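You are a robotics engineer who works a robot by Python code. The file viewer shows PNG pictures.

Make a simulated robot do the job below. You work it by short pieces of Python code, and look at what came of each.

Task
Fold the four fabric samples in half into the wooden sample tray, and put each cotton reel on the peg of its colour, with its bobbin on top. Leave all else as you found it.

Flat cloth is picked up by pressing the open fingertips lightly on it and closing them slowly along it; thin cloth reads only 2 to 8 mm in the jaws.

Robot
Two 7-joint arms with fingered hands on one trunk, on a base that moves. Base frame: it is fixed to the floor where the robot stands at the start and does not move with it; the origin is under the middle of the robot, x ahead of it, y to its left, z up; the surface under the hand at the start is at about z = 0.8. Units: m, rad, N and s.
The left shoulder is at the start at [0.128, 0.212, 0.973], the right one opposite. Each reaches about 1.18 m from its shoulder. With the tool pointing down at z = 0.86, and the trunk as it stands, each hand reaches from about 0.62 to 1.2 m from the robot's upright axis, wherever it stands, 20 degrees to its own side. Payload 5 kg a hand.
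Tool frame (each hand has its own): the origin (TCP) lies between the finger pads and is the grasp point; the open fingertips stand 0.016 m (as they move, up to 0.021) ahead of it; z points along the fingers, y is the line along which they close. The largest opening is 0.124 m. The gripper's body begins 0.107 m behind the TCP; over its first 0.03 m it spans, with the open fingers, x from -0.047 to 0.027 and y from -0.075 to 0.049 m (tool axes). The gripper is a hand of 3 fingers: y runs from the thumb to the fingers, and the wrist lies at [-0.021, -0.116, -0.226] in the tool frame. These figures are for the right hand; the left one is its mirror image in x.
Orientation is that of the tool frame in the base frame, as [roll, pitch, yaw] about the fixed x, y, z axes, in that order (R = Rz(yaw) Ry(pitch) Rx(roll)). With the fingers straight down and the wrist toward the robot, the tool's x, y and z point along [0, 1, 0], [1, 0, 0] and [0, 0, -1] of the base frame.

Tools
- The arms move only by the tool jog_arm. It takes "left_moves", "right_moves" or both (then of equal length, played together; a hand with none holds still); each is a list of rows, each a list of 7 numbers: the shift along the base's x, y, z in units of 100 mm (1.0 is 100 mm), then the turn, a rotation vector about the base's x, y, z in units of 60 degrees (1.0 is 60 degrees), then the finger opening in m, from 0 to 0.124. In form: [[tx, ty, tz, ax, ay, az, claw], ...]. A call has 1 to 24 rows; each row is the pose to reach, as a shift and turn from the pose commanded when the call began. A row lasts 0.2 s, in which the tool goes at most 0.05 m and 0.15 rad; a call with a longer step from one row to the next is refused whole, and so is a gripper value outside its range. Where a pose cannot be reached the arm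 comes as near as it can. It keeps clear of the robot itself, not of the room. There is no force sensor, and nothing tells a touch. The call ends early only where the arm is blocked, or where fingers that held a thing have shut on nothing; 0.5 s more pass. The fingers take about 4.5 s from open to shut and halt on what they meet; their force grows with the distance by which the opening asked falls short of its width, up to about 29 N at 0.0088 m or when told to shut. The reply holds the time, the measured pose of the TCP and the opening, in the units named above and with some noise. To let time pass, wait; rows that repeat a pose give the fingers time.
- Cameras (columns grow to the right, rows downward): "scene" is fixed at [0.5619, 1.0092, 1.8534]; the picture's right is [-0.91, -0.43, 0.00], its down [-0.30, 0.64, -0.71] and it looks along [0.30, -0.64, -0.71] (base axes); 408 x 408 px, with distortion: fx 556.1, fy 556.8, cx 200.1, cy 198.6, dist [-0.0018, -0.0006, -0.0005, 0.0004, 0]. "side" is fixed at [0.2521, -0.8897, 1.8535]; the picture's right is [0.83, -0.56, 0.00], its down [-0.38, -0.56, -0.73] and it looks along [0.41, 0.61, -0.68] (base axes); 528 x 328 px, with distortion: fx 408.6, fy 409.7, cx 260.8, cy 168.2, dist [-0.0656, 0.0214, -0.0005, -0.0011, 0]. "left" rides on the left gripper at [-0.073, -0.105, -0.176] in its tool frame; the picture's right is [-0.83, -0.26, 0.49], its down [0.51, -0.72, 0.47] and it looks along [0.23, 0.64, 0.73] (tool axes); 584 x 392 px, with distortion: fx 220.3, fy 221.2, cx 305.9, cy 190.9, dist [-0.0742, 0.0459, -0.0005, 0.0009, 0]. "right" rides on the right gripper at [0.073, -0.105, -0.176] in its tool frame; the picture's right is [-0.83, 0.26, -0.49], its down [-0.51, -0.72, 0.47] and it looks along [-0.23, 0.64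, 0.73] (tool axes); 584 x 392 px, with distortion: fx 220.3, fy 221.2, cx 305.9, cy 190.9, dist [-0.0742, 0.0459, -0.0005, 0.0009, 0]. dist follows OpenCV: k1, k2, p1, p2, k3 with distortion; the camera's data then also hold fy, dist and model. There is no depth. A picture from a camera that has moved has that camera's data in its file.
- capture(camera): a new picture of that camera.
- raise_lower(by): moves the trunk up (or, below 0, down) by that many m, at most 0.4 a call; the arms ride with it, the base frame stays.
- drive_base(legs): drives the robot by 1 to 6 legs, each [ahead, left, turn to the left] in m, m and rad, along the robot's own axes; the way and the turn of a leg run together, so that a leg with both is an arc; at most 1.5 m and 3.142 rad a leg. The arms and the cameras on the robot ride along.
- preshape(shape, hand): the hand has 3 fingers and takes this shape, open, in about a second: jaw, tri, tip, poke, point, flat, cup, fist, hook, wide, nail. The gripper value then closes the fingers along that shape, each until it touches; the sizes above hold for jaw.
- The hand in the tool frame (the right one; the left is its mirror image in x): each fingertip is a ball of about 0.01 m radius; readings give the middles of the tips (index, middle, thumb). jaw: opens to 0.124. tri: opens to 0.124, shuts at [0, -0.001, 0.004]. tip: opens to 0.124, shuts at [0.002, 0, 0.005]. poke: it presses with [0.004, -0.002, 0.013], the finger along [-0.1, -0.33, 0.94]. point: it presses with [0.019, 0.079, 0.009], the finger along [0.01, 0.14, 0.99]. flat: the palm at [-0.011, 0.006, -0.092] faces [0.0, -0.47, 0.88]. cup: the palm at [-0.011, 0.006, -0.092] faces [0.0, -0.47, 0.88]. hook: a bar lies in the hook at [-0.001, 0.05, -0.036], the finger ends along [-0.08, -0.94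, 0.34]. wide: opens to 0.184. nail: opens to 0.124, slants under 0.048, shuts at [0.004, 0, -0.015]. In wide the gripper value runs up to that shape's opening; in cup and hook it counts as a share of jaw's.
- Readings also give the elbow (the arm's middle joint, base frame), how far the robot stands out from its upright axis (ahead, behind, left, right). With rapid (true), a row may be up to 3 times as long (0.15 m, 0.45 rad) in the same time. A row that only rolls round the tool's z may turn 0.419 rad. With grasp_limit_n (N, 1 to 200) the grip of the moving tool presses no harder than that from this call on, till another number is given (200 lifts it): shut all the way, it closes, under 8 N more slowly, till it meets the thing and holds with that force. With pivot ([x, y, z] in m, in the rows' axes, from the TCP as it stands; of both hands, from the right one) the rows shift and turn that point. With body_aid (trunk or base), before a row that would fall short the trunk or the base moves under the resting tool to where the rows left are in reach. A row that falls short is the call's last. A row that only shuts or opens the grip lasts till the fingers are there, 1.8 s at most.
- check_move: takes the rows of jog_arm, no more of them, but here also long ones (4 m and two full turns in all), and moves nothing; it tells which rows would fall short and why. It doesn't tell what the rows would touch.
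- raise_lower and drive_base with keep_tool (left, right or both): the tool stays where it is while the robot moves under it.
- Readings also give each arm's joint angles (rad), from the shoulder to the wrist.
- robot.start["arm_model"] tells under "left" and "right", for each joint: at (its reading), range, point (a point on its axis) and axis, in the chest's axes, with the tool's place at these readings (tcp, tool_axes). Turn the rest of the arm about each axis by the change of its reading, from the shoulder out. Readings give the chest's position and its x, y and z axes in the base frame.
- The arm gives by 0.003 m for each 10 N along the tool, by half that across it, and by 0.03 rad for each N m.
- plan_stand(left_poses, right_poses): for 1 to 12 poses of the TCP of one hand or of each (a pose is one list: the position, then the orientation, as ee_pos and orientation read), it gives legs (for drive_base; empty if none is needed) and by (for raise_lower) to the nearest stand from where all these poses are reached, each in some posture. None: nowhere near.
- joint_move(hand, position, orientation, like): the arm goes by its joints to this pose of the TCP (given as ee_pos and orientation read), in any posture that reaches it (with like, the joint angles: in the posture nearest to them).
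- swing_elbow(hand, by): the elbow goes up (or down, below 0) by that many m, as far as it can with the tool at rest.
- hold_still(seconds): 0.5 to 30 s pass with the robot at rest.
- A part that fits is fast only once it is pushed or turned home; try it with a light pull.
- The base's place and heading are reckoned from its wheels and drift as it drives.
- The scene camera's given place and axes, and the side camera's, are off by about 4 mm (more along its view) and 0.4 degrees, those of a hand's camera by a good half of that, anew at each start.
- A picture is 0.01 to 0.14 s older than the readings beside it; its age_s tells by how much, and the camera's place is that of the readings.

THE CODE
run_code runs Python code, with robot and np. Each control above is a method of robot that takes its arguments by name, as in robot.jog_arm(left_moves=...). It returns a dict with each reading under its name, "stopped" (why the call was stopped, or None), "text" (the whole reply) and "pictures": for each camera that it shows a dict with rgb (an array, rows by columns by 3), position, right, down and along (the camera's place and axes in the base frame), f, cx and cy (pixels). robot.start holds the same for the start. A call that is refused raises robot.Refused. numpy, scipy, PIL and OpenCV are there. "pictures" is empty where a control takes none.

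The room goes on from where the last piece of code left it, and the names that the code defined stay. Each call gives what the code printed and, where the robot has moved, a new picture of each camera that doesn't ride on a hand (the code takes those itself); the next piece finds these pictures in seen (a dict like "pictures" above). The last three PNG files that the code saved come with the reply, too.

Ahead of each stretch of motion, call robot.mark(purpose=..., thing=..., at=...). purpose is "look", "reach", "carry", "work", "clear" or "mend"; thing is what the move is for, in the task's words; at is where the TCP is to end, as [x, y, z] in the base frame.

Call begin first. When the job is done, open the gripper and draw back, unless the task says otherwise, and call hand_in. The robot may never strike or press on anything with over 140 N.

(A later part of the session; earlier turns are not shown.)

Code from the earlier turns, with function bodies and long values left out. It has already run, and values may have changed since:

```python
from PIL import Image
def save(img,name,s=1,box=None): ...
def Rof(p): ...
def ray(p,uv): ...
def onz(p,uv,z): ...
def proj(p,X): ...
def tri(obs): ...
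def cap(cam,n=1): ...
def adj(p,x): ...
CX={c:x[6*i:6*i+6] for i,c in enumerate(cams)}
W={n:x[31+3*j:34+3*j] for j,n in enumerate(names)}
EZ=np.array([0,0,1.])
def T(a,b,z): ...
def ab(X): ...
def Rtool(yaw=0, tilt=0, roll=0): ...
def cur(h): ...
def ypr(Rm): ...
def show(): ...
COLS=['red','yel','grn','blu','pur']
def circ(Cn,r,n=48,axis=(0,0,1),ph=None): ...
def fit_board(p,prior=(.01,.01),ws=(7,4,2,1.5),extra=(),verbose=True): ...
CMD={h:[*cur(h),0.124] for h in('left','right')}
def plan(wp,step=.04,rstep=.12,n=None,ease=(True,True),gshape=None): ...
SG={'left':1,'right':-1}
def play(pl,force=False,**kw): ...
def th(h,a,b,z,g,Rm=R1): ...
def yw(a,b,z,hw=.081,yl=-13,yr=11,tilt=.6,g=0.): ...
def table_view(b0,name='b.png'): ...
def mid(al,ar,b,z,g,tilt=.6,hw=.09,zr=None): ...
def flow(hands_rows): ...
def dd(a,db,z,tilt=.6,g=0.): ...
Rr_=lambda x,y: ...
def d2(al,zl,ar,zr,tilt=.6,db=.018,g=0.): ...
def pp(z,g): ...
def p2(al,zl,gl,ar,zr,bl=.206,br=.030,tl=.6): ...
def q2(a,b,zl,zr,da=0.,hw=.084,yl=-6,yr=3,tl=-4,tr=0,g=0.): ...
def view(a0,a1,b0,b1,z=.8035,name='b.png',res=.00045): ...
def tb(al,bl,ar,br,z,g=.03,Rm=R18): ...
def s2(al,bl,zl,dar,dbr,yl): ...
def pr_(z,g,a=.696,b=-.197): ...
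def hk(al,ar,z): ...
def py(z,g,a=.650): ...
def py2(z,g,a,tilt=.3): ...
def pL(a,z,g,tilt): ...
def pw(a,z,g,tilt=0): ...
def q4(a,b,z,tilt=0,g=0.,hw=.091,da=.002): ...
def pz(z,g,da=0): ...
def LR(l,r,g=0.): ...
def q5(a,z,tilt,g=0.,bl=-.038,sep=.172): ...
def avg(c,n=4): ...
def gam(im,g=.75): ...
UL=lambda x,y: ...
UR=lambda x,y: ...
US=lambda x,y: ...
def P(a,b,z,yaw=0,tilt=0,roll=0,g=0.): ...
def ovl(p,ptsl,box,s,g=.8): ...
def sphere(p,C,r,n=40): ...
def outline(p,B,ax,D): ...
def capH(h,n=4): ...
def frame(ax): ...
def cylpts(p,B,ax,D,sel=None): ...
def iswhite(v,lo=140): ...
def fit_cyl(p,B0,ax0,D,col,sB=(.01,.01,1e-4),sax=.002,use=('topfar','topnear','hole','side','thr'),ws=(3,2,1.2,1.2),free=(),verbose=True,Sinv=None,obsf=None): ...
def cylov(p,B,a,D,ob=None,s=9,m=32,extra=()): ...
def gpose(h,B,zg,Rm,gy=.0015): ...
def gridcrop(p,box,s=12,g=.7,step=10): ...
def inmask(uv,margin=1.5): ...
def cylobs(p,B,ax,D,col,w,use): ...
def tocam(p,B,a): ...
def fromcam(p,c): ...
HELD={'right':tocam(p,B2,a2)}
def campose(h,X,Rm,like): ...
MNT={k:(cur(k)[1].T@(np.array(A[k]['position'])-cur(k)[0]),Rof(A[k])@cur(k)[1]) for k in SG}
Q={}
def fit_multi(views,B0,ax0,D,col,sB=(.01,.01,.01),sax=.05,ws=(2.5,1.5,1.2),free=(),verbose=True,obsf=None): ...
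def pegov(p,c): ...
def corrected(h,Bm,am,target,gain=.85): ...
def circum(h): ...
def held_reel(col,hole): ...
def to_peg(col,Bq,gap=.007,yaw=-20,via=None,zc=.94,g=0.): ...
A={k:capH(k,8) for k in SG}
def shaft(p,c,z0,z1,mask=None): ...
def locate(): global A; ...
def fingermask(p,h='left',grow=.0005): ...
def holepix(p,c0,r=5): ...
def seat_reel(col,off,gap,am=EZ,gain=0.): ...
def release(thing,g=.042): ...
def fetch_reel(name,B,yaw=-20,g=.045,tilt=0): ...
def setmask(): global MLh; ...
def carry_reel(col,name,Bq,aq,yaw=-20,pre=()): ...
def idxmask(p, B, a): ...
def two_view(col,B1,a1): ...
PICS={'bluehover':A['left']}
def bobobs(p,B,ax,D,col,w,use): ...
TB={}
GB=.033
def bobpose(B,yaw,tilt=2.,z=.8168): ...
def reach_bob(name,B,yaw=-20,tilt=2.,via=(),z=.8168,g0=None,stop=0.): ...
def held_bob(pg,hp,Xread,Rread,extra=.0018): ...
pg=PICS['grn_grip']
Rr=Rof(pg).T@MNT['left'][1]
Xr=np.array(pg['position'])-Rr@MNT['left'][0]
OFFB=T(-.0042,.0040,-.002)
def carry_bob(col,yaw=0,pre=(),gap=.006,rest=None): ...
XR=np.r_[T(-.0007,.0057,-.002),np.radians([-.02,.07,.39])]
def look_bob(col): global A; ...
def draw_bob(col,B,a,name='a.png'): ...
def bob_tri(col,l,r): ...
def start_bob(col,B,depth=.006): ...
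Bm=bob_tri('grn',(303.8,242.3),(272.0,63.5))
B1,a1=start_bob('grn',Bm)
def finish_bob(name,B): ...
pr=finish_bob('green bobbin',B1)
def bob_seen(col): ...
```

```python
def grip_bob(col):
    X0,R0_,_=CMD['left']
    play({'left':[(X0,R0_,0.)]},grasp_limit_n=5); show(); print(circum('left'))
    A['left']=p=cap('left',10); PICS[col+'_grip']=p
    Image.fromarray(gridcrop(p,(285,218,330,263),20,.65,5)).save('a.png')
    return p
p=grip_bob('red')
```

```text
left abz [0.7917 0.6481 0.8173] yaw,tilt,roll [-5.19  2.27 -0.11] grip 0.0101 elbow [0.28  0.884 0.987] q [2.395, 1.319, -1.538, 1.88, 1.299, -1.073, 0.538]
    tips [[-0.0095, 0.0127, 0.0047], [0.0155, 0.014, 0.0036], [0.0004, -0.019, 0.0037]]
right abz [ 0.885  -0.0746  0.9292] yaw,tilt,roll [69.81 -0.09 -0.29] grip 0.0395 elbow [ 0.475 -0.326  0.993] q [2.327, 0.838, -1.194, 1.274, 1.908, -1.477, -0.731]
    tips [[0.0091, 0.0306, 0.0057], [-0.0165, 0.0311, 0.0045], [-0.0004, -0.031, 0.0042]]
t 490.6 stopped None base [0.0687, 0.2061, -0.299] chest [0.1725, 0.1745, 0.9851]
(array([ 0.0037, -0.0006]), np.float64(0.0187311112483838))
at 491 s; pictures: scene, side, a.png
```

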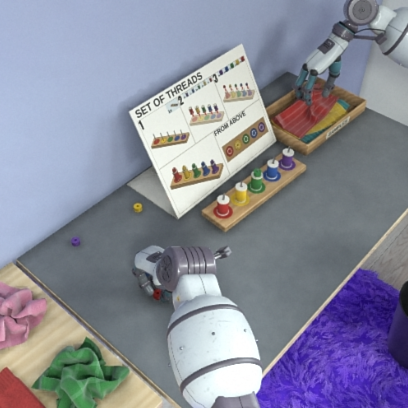

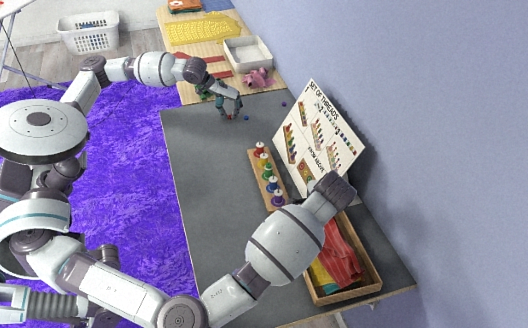

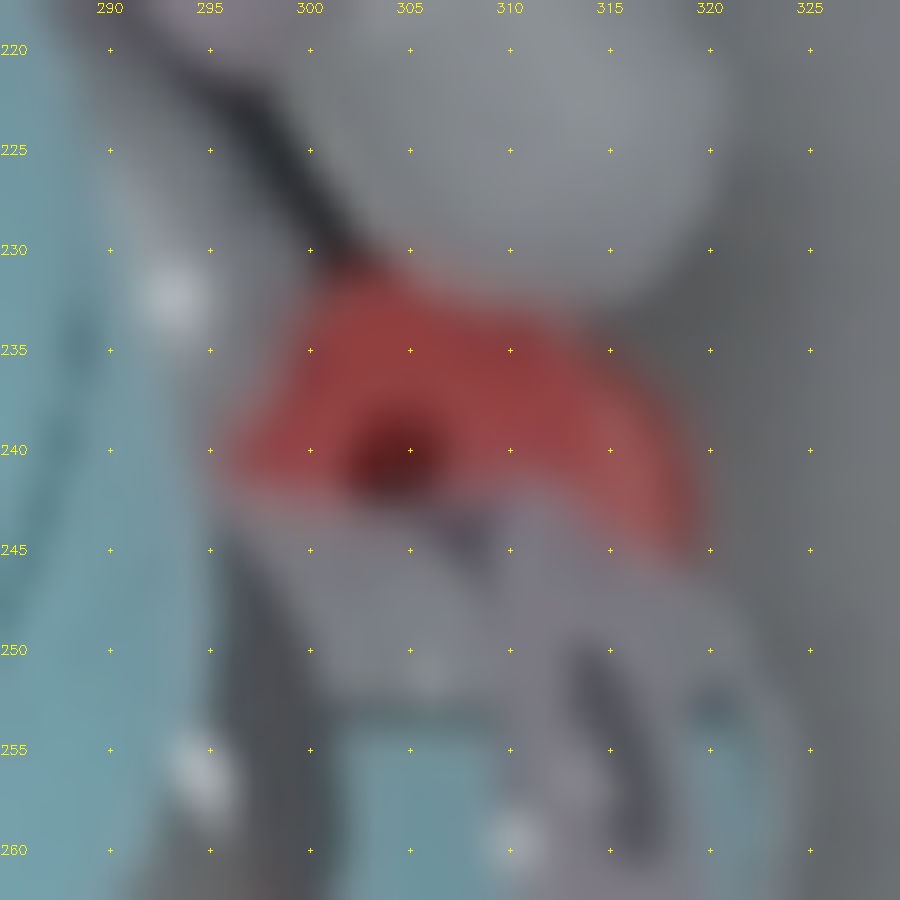

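```python
def take_bob(col,hp,yaw=0,via=()):
    pg=PICS[col+'_grip']; Rr=Rof(pg).T@MNT['left'][1]; Xr=np.array(pg['position'])-Rr@MNT['left'][0]
    HELD['left']=held_bob(pg,np.array(hp,float),Xr,Rr,extra=.0025)
    X0,R0_,_=CMD['left']; a0,b0_,z0=ab(X0); ah=ab(W['tip_'+col])[0]
    robot.mark(purpose="carry",thing={'red':'red','grn':'green','blu':'blue','yel':'yellow','pur':'purple'}[col]+" bobbin",at=(W['tip_'+col]+T(-.003,0,-.005)).tolist())
    return carry_bob(col,yaw,pre=[(X0+EZ*.022,R0_,0)]+(list(via) or [(T(a0+.2*(ah-a0),b0_-.05,.885),R0_,0)]))
B1,a1=take_bob('red',(304.3,240.7))
```

```text
top in tool [ 0.0044 -0.0013  0.0049] tips circle [ 0.0037 -0.0006]
[[0.793, 0.648, 0.832], [0.794, 0.641, 0.856], [0.8, 0.616, 0.876], [0.806, 0.587, 0.889], [0.811, 0.557, 0.899], [0.816, 0.526, 0.908], [0.82, 0.494, 0.914], [0.825, 0.463, 0.918], [0.83, 0.431, 0.92], [0.837, 0.399, 0.918], [0.841, 0.377, 0.913], [0.843, 0.366, 0.91]]
left abz [0.843  0.3662 0.9073] yaw,tilt,roll [-0.09  2.1   0.  ] grip 0.0101 elbow [0.475 0.75  1.057] q [2.52, 0.803, -1.534, 1.847, 1.18, -1.374, 1.072]
    tips [[-0.0079, 0.014, 0.0058], [0.0163, 0.0145, 0.0055], [0.0006, -0.018, 0.0026]]
right abz [ 0.8852 -0.0745  0.9279] yaw,tilt,roll [69.81 -0.09 -0.29] grip 0.0395 elbow [ 0.474 -0.326  0.996] q [2.316, 0.838, -1.197, 1.274, 1.908, -1.47, -0.737]
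    tips [[0.0091, 0.0306, 0.0057], [-0.0165, 0.0311, 0.0045], [-0.0004, -0.031, 0.0042]]
t 493.5 stopped None base [0.0686, 0.2061, -0.299] chest [0.1715, 0.1751, 0.9906]
(array([0.0045, 0.0002]), np.float64(0.01857459855969432))
board fit [('red', 49), ('yel', 44), ('grn', 43), ('blu', 50), ('pur', 30)] rms px 0.125 dpos abz [ 0.0057 -0.0013  0.0027] drot [-0.3   0.3  -0.13] bias -0.1
board fit [('red', 19), ('yel', 20), ('grn', 20), ('blu', 26), ('pur', 51)] rms px 0.128 dpos abz [-0.0001  0.0002 -0.    ] drot [-0.04  0.02  0.02] bias -0.03
left alone: foot - tip [0.0004 0.0008 0.005 ]
at 494 s; pictures: scene, side, a.png
```

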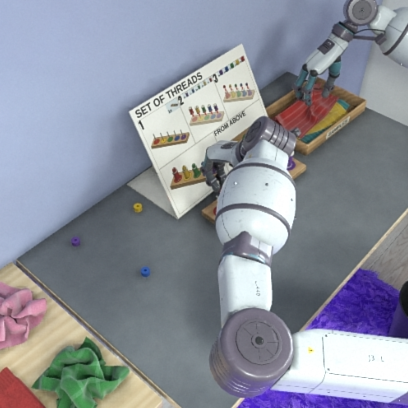

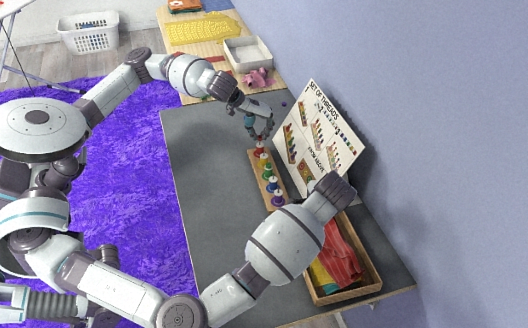

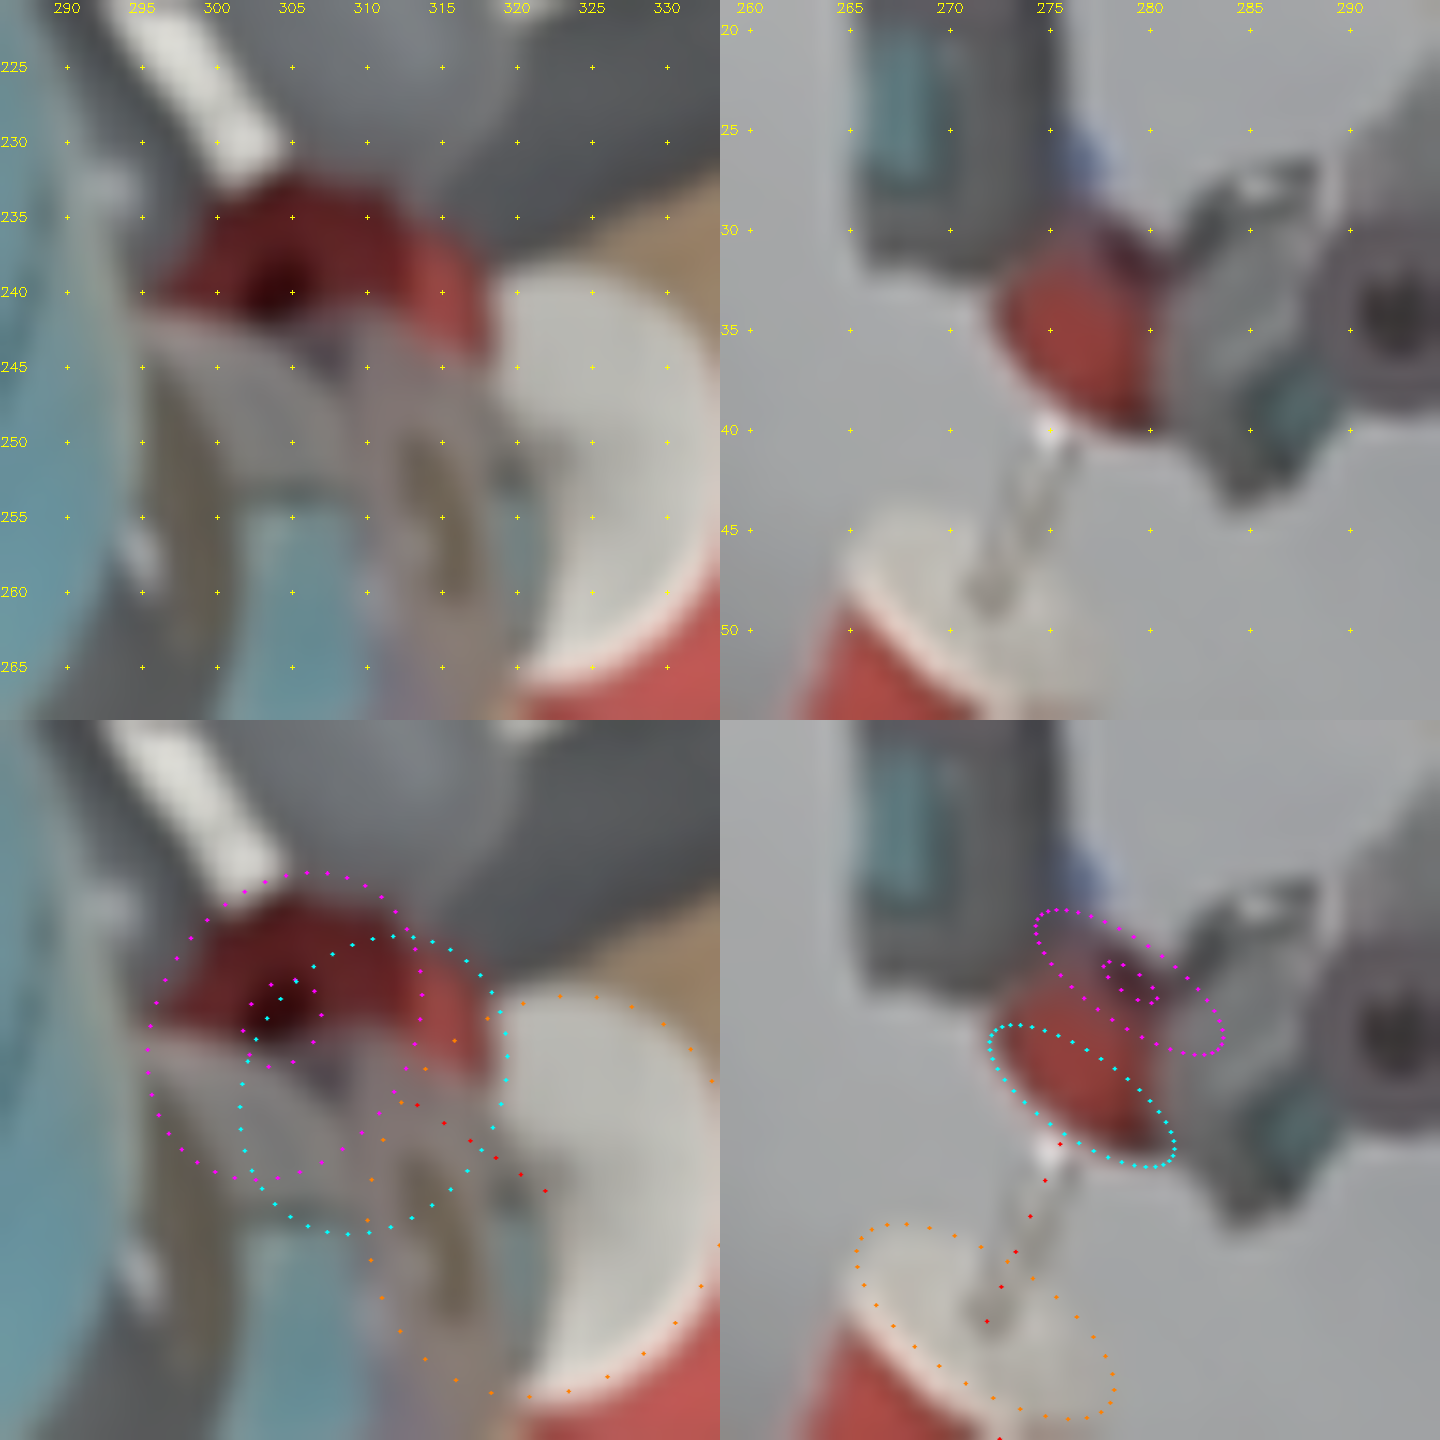

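```python
Bm=bob_tri('red',(303.9,240.3),(278.9,31.4)); HELD['left']=tocam(Q['left'],Bm,EZ)
B1,a1=start_bob('red',Bm)
```

```text
foot - tip [0.0004 0.0008 0.0055] [array([0.2, 0.3]), array([ 0.2, -0. ])]
left abz [0.8424 0.3651 0.8968] yaw,tilt,roll [-0.09  2.21 -0.11] grip 0.0101 elbow [0.475 0.751 1.052] q [2.505, 0.806, -1.538, 1.857, 1.164, -1.367, 1.082]
    tips [[-0.0079, 0.014, 0.0058], [0.0163, 0.0145, 0.0055], [0.0006, -0.018, 0.0026]]
right abz [ 0.8853 -0.0745  0.9286] yaw,tilt,roll [69.81 -0.09 -0.29] grip 0.0395 elbow [ 0.473 -0.326  0.997] q [2.316, 0.838, -1.197, 1.274, 1.908, -1.47, -0.737]
    tips [[0.0091, 0.0306, 0.0057], [-0.0165, 0.0311, 0.0045], [-0.0004, -0.031, 0.0042]]
t 494.9 stopped None base [0.0687, 0.2061, -0.299] chest [0.1718, 0.1751, 0.9905]
(array([0.0045, 0.0002]), np.float64(0.01857459855969432))
board fit [('red', 46), ('yel', 45), ('grn', 45), ('blu', 50), ('pur', 29)] rms px 0.115 dpos abz [ 0.0056 -0.0012  0.0025] drot [-0.33  0.27 -0.13] bias -0.09
board fit [('red', 19), ('yel', 20), ('grn', 19), ('blu', 25), ('pur', 51)] rms px 0.116 dpos abz [-0.0001  0.      0.0001] drot [-0.03  0.02  0.03] bias -0.02
left alone: foot - tip [-0.0001 -0.0002 -0.0053]
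at 495 s; pictures: scene, side, a.png
```

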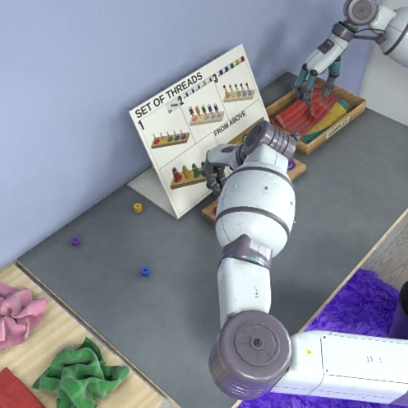

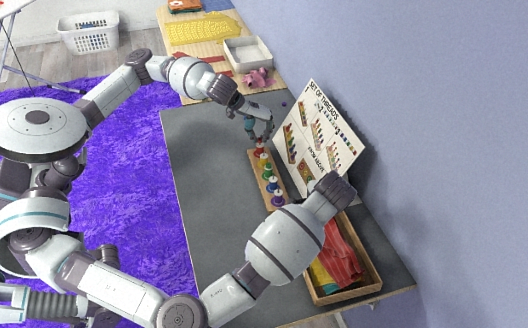

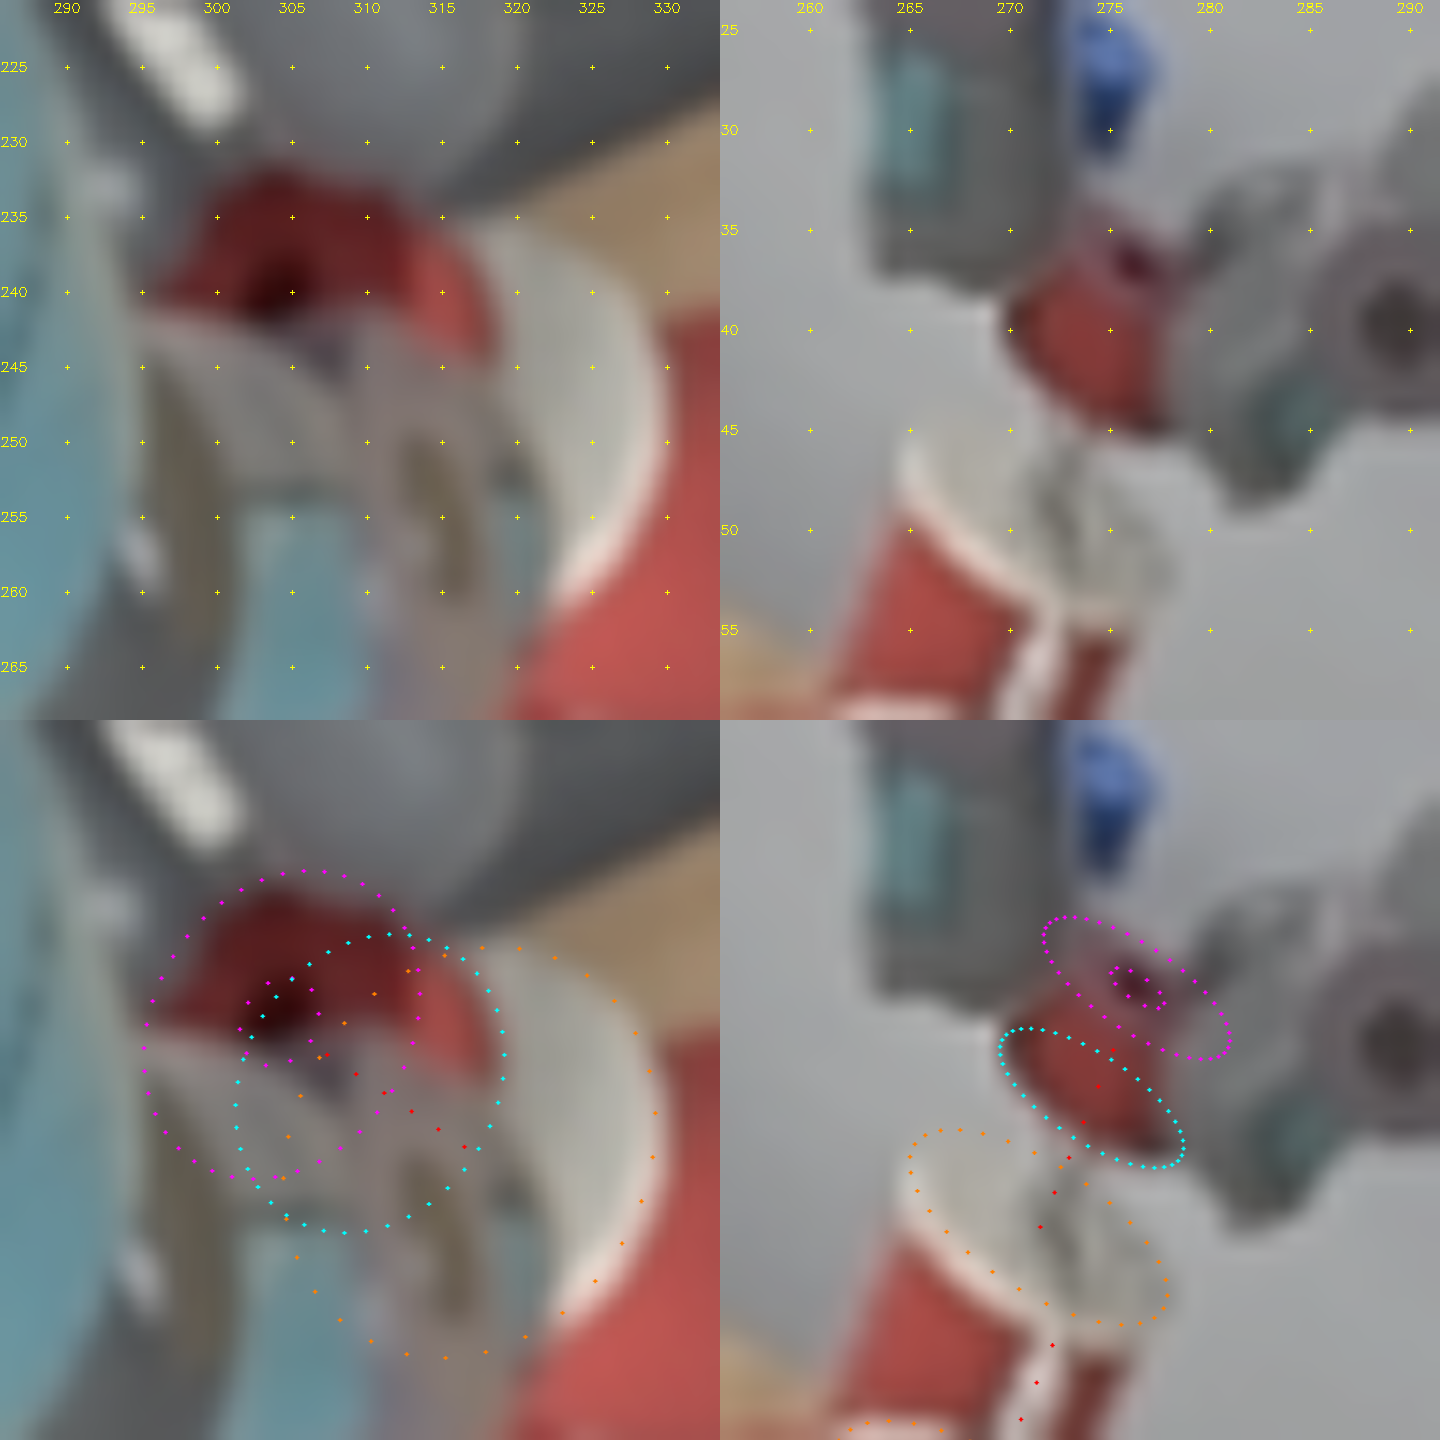

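```python
finish_bob('red bobbin',B1)
Xg,Rg=reach_bob('blue bobbin',TB['blu'],yaw=-3,z=.8172)
d=bob_seen('blu')
Image.fromarray(np.hstack([gridcrop(cap('right',4),(240,25,300,95),8),gridcrop(A['left'],(275,200,345,270),8)])).save('b.png')
if abs(d[0]-.0015)<.003 and abs(d[1]+.002)<.004: p=grip_bob('blu')
```

```text
open 0.0311
[[0.843, 0.366, 0.899], [0.843, 0.382, 0.916], [0.844, 0.414, 0.915], [0.846, 0.446, 0.911], [0.848, 0.478, 0.906], [0.85, 0.51, 0.899], [0.852, 0.541, 0.891], [0.854, 0.572, 0.881], [0.856, 0.602, 0.868], [0.858, 0.625, 0.845], [0.858, 0.625, 0.831], [0.858, 0.625, 0.822], [0.858, 0.625, 0.818], [0.858, 0.625, 0.817]]
left abz [0.8567 0.625  0.8176] yaw,tilt,roll [-3.01  2.1  -0.23] grip 0.0318 elbow [0.343 0.857 0.995] q [2.375, 1.171, -1.541, 1.733, 1.264, -1.073, 0.585]
    tips [[-0.0087, 0.026, 0.0049], [0.0158, 0.0264, 0.0046], [0.0002, -0.0284, 0.0043]]
right abz [ 0.885  -0.0746  0.9289] yaw,tilt,roll [69.81 -0.09 -0.29] grip 0.0395 elbow [ 0.473 -0.326  0.997] q [2.318, 0.838, -1.197, 1.274, 1.908, -1.47, -0.737]
    tips [[0.0091, 0.0306, 0.0057], [-0.0165, 0.0311, 0.0045], [-0.0004, -0.031, 0.0042]]
t 500.3 stopped None base [0.0687, 0.2061, -0.299] chest [0.1714, 0.175, 0.9902]
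hole px [305.6981 238.5491] top hole [0.856  0.6262 0.8145] in tool [ 0.0012 -0.0009  0.0031]
left abz [0.8568 0.6247 0.8174] yaw,tilt,roll [-3.01  2.1  -0.23] grip 0.0084 elbow [0.344 0.857 0.995] q [2.375, 1.171, -1.541, 1.733, 1.264, -1.075, 0.585]
    tips [[-0.0077, 0.0118, 0.0047], [0.016, 0.0126, 0.005], [0.0008, -0.0197, 0.0043]]
right abz [ 0.8848 -0.0748  0.9291] yaw,tilt,roll [69.81 -0.09 -0.29] grip 0.0395 elbow [ 0.473 -0.326  0.997] q [2.318, 0.838, -1.197, 1.274, 1.908, -1.47, -0.737]
    tips [[0.0091, 0.0306, 0.0057], [-0.0165, 0.0311, 0.0045], [-0.0004, -0.031, 0.0042]]
t 501.9 stopped None base [0.0687, 0.2061, -0.299] chest [0.1712, 0.175, 0.9902]
(array([ 0.0046, -0.0018]), np.float64(0.018330850902674556))
at 502 s; pictures: scene, side, b.png, a.png
```

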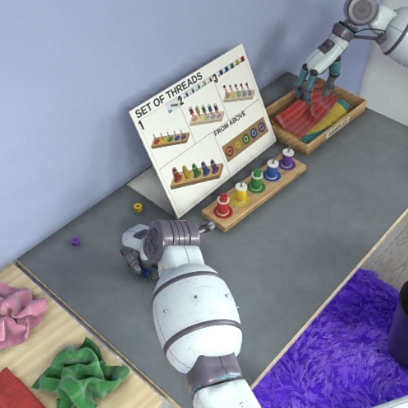

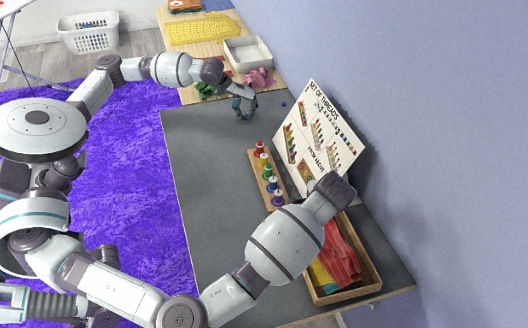

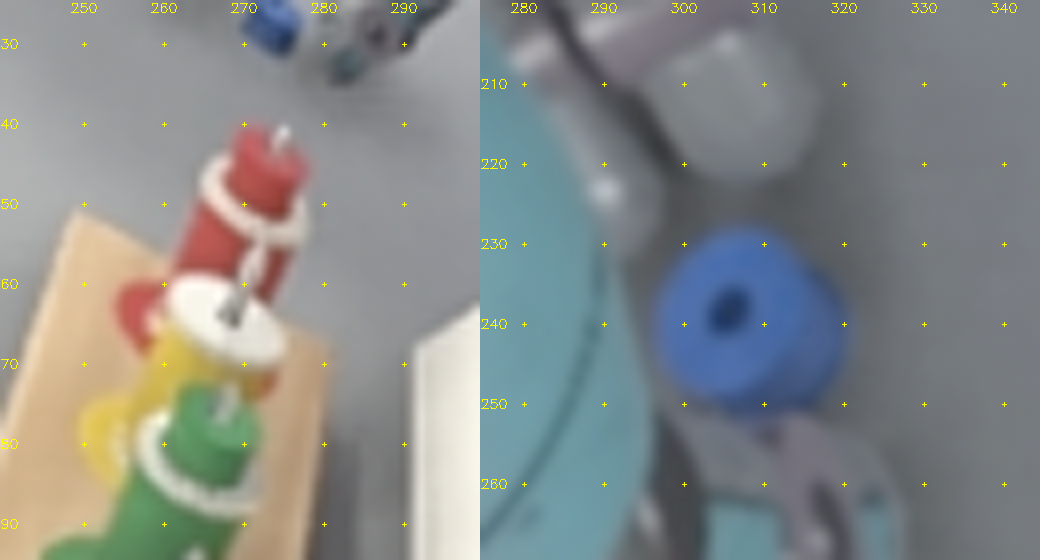

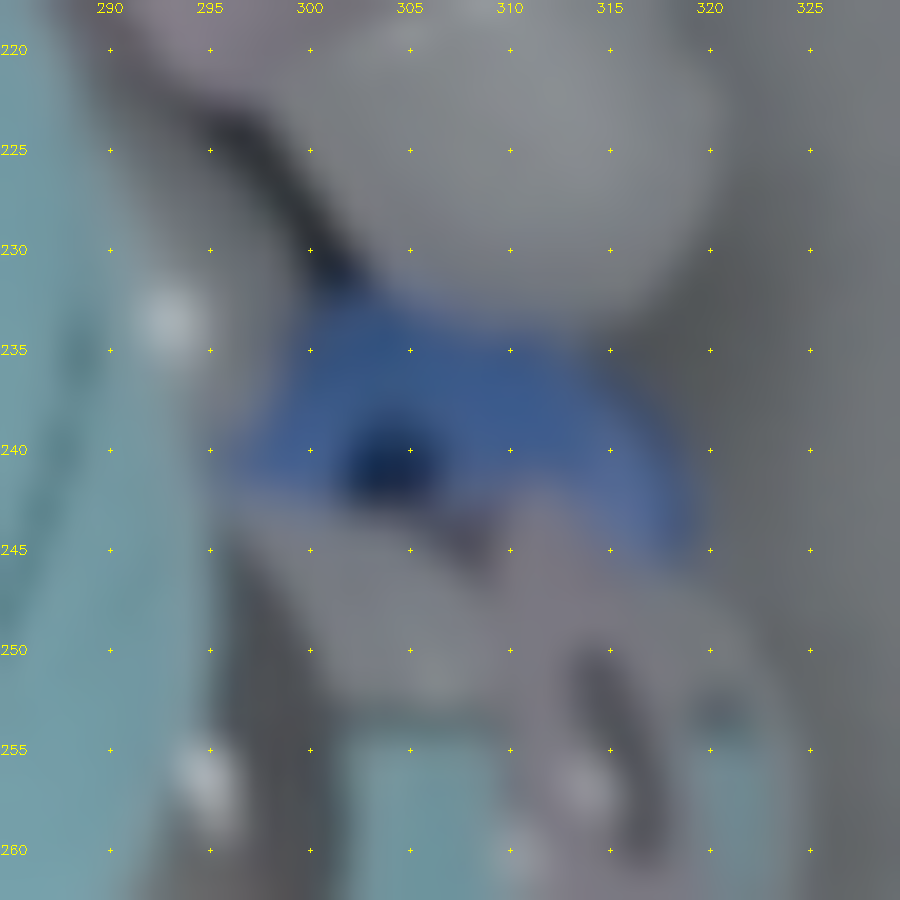

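```python
OFFB=T(-.0043,.0034,-.002)
B1,a1=take_bob('blu',(304.0,241.1))
```

```text
top in tool [ 0.0048 -0.0016  0.0048] tips circle [ 0.0046 -0.0018]
[[0.858, 0.625, 0.832], [0.857, 0.617, 0.856], [0.855, 0.592, 0.876], [0.852, 0.562, 0.89], [0.849, 0.532, 0.901], [0.846, 0.5, 0.91], [0.843, 0.469, 0.917], [0.84, 0.436, 0.92], [0.838, 0.403, 0.92], [0.837, 0.371, 0.92], [0.836, 0.338, 0.92], [0.835, 0.305, 0.92], [0.834, 0.273, 0.92], [0.834, 0.24, 0.92], [0.834, 0.207, 0.919], [0.834, 0.185, 0.914], [0.834, 0.174, 0.91]]
left abz [0.8332 0.1734 0.9079] yaw,tilt,roll [0.02 2.33 0.17] grip 0.0088 elbow [0.559 0.609 1.081] q [2.534, 0.454, -1.545, 1.749, 1.141, -1.477, 1.307]
    tips [[-0.0087, 0.0122, 0.0047], [0.0148, 0.0145, 0.005], [0.0008, -0.0197, 0.0043]]
right abz [ 0.8857 -0.0748  0.9286] yaw,tilt,roll [69.81 -0.09 -0.29] grip 0.0395 elbow [ 0.473 -0.325  0.996] q [2.318, 0.838, -1.197, 1.274, 1.908, -1.47, -0.735]
    tips [[0.0091, 0.0306, 0.0057], [-0.0165, 0.0311, 0.0045], [-0.0004, -0.031, 0.0042]]
t 505.7 stopped None base [0.0687, 0.2061, -0.299] chest [0.1719, 0.1748, 0.9896]
(array([ 0.0045, -0.0012]), np.float64(0.018822731397401496))
board fit [('red', 34), ('yel', 40), ('grn', 28), ('blu', 47), ('pur', 45)] rms px 0.161 dpos abz [ 0.0046 -0.0021  0.0031] drot [-0.34  0.32 -0.13] bias -0.13
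board fit [('red', 0), ('yel', 0), ('grn', 19), ('blu', 25), ('pur', 51)] rms px 0.103 dpos abz [ 0.     -0.0001  0.    ] drot [-0.02  0.01  0.03] bias -0.02
left alone: foot - tip [-0.0007 -0.0005  0.006 ]
at 506 s; pictures: scene, side, a.png
```

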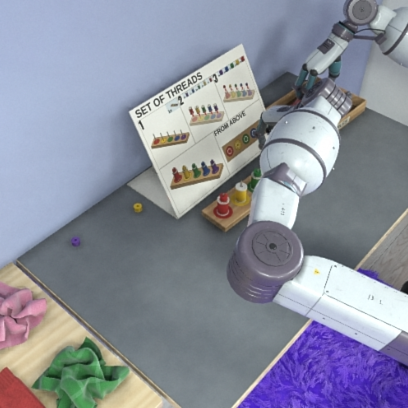

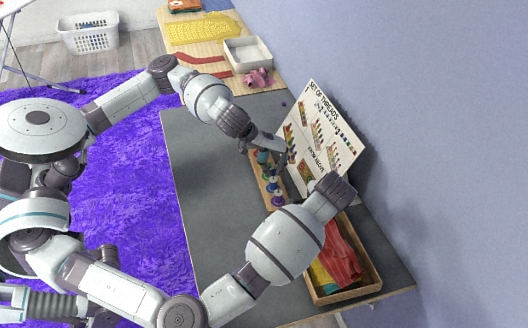

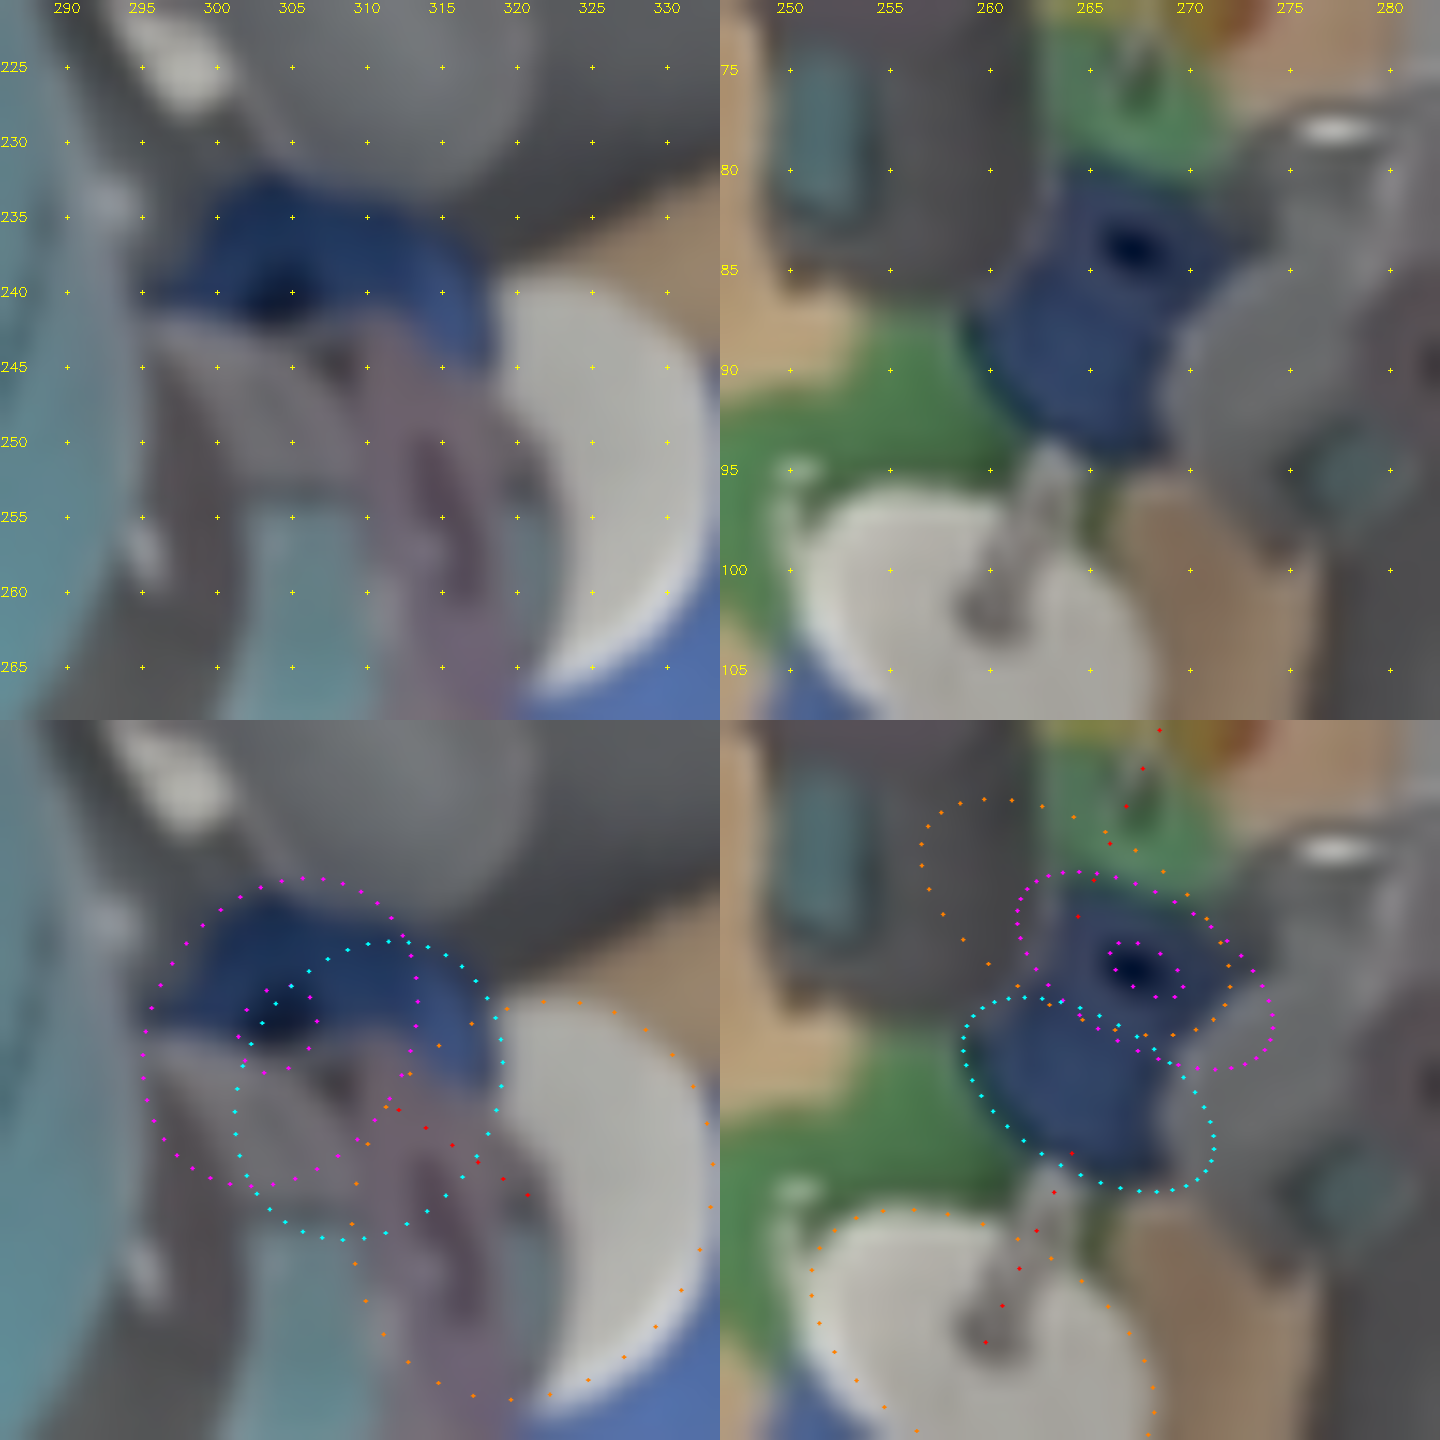

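```python
Bm=bob_tri('blu',(304.1,240.9),(267.3,84.0)); HELD['left']=tocam(Q['left'],Bm,EZ)
B1,a1=start_bob('blu',Bm)
```

```text
foot - tip [-0.0012 -0.001   0.0062] [array([0.3, 0.3]), array([ 0.3, -0.1])]
left abz [0.8347 0.1747 0.8956] yaw,tilt,roll [0.02 2.33 0.06] grip 0.0088 elbow [0.56  0.611 1.074] q [2.517, 0.459, -1.55, 1.756, 1.124, -1.466, 1.312]
    tips [[-0.0087, 0.0122, 0.0047], [0.0148, 0.0145, 0.005], [0.0008, -0.0197, 0.0043]]
right abz [ 0.8856 -0.0747  0.9287] yaw,tilt,roll [69.81 -0.09 -0.29] grip 0.0395 elbow [ 0.473 -0.325  0.996] q [2.318, 0.838, -1.197, 1.274, 1.908, -1.47, -0.735]
    tips [[0.0091, 0.0306, 0.0057], [-0.0165, 0.0311, 0.0045], [-0.0004, -0.031, 0.0042]]
t 507.1 stopped None base [0.0687, 0.2061, -0.299] chest [0.1719, 0.1751, 0.9896]
(array([ 0.0045, -0.0012]), np.float64(0.018822731397401496))
board fit [('red', 33), ('yel', 41), ('grn', 29), ('blu', 46), ('pur', 45)] rms px 0.155 dpos abz [ 0.0048 -0.0019  0.0032] drot [-0.32  0.34 -0.14] bias -0.11
board fit [('red', 0), ('yel', 0), ('grn', 13), ('blu', 26), ('pur', 51)] rms px 0.096 dpos abz [ 0.     -0.0002  0.0001] drot [-0.    0.01  0.05] bias -0.03
left alone: foot - tip [ 0.0004  0.0002 -0.0064]
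at 507 s; pictures: scene, side, a.png
```

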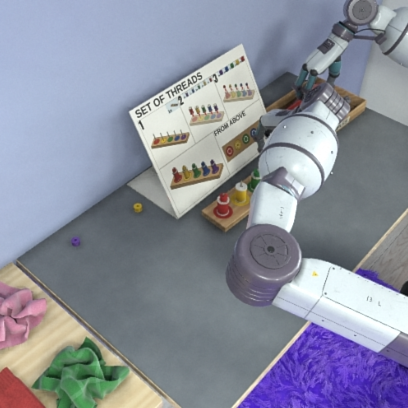

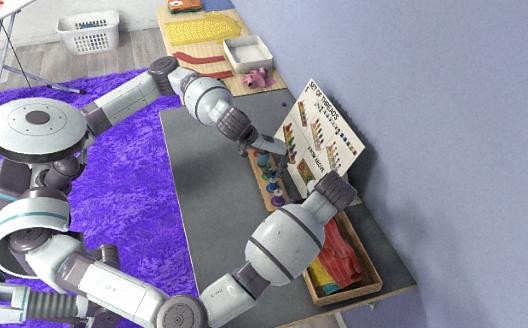

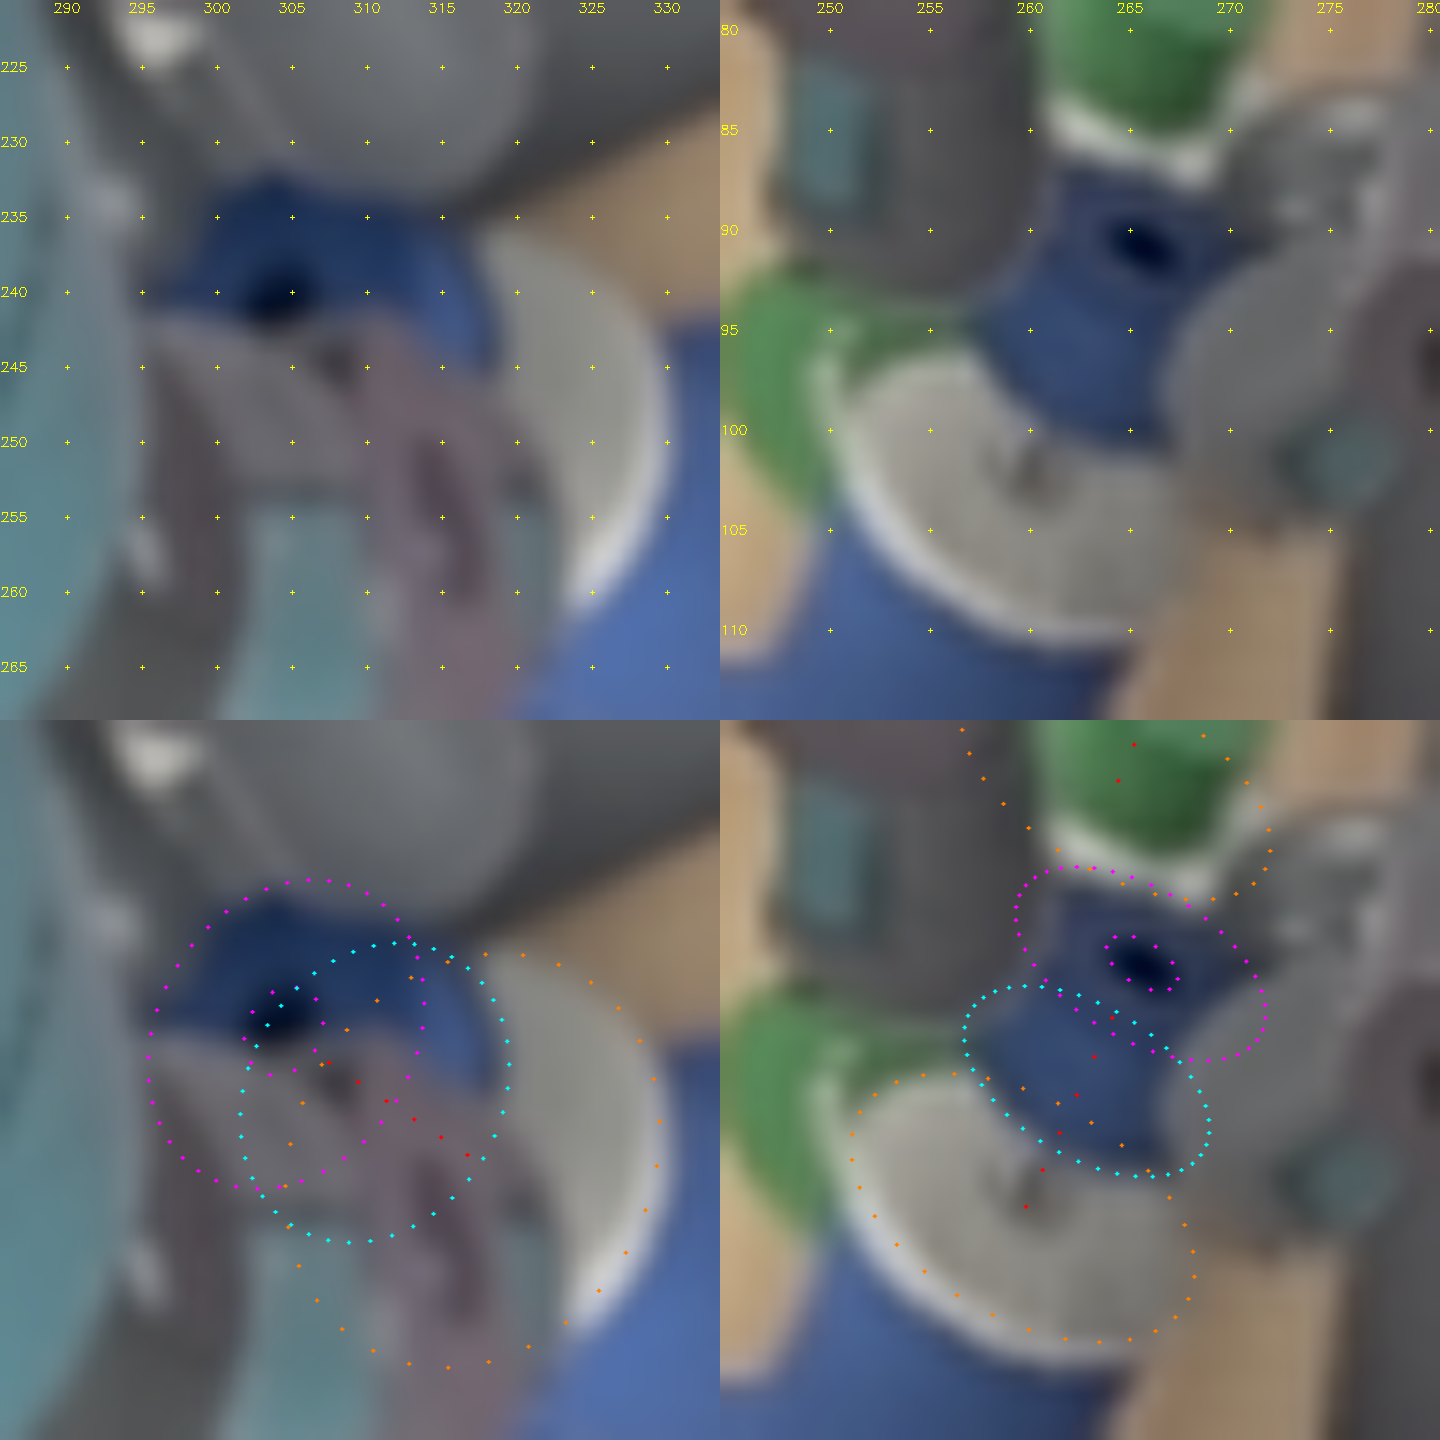

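```python
finish_bob('blue bobbin',B1)
X0,R0_,g_=CMD['left']; a0,b0_,z0=ab(X0)
Rg=Rtool(-8,2,-3); Xg=TB['yel']-Rg@np.array([.003,-.0005,.0045]); Xg[2]=.8178
robot.mark(purpose="reach",thing="yellow bobbin",at=Xg.tolist())
w=[(T(a0,b0_,z0+.02),R0_,g_),(T(a0,b0_+.018,.916),R0_,g_),P(.85,.385,.916,-2,2,0,GB),P(.915,.505,.898,-6,2,-2,GB),(Xg+T(-.025,.018,.05),Rg,GB),(Xg+T(-.003,.006,.026),Rg,GB)]
pl=plan({'left':w},step=.036); print([ab(r[0]).round(3).tolist() for r in pl['left']])
play(pl); show(); A['left']=p=cap('left',8)
hp=holepix(p,proj(p,TB['yel']+EZ*.012),5); hp=holepix(p,hp,4); Bt_=onz(p,hp,.8145); print(hp,ab(Bt_))
save(p['rgb'],'a.png',2.4)
F={c:adj(cap(c,4),CX[c]) for c in('side','scene')}
uv=proj(F['scene'],cur('left')[0]+EZ*.08).round().astype(int); Image.fromarray(gridcrop(F['scene'],(uv[0]-60,uv[1]-60,uv[0]+60,uv[1]+60),8,.9)).save('b.png')
```

```text
open 0.029
[[0.835, 0.175, 0.901], [0.835, 0.194, 0.916], [0.835, 0.23, 0.916], [0.836, 0.265, 0.916], [0.838, 0.3, 0.916], [0.841, 0.335, 0.916], [0.846, 0.369, 0.916], [0.855, 0.403, 0.916], [0.866, 0.437, 0.913], [0.879, 0.469, 0.908], [0.9, 0.496, 0.902], [0.931, 0.509, 0.894], [0.964, 0.514, 0.884], [0.996, 0.514, 0.869], [1.013, 0.507, 0.853], [1.019, 0.502, 0.844]]
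left abz [1.019  0.5014 0.8411] yaw,tilt,roll [-8.23  2.21 -3.09] grip 0.029 elbow [0.499 0.731 1.006] q [2.372, 0.75, -1.51, 1.251, 1.374, -1.037, 0.422]
    tips [[-0.0092, 0.0254, 0.0049], [0.0161, 0.0254, 0.0047], [0.0011, -0.0288, 0.0042]]
right abz [ 0.8856 -0.0747  0.9287] yaw,tilt,roll [69.81 -0.09 -0.29] grip 0.0395 elbow [ 0.473 -0.326  0.996] q [2.318, 0.838, -1.197, 1.274, 1.908, -1.47, -0.735]
    tips [[0.0091, 0.0306, 0.0057], [-0.0165, 0.0311, 0.0045], [-0.0004, -0.031, 0.0042]]
t 513.7 stopped None base [0.0687, 0.2061, -0.299] chest [0.172, 0.175, 0.9897]
[318.5212 241.9703] [1.0215 0.4975 0.8145]
at 514 s; pictures: scene, side, a.png, b.png
```

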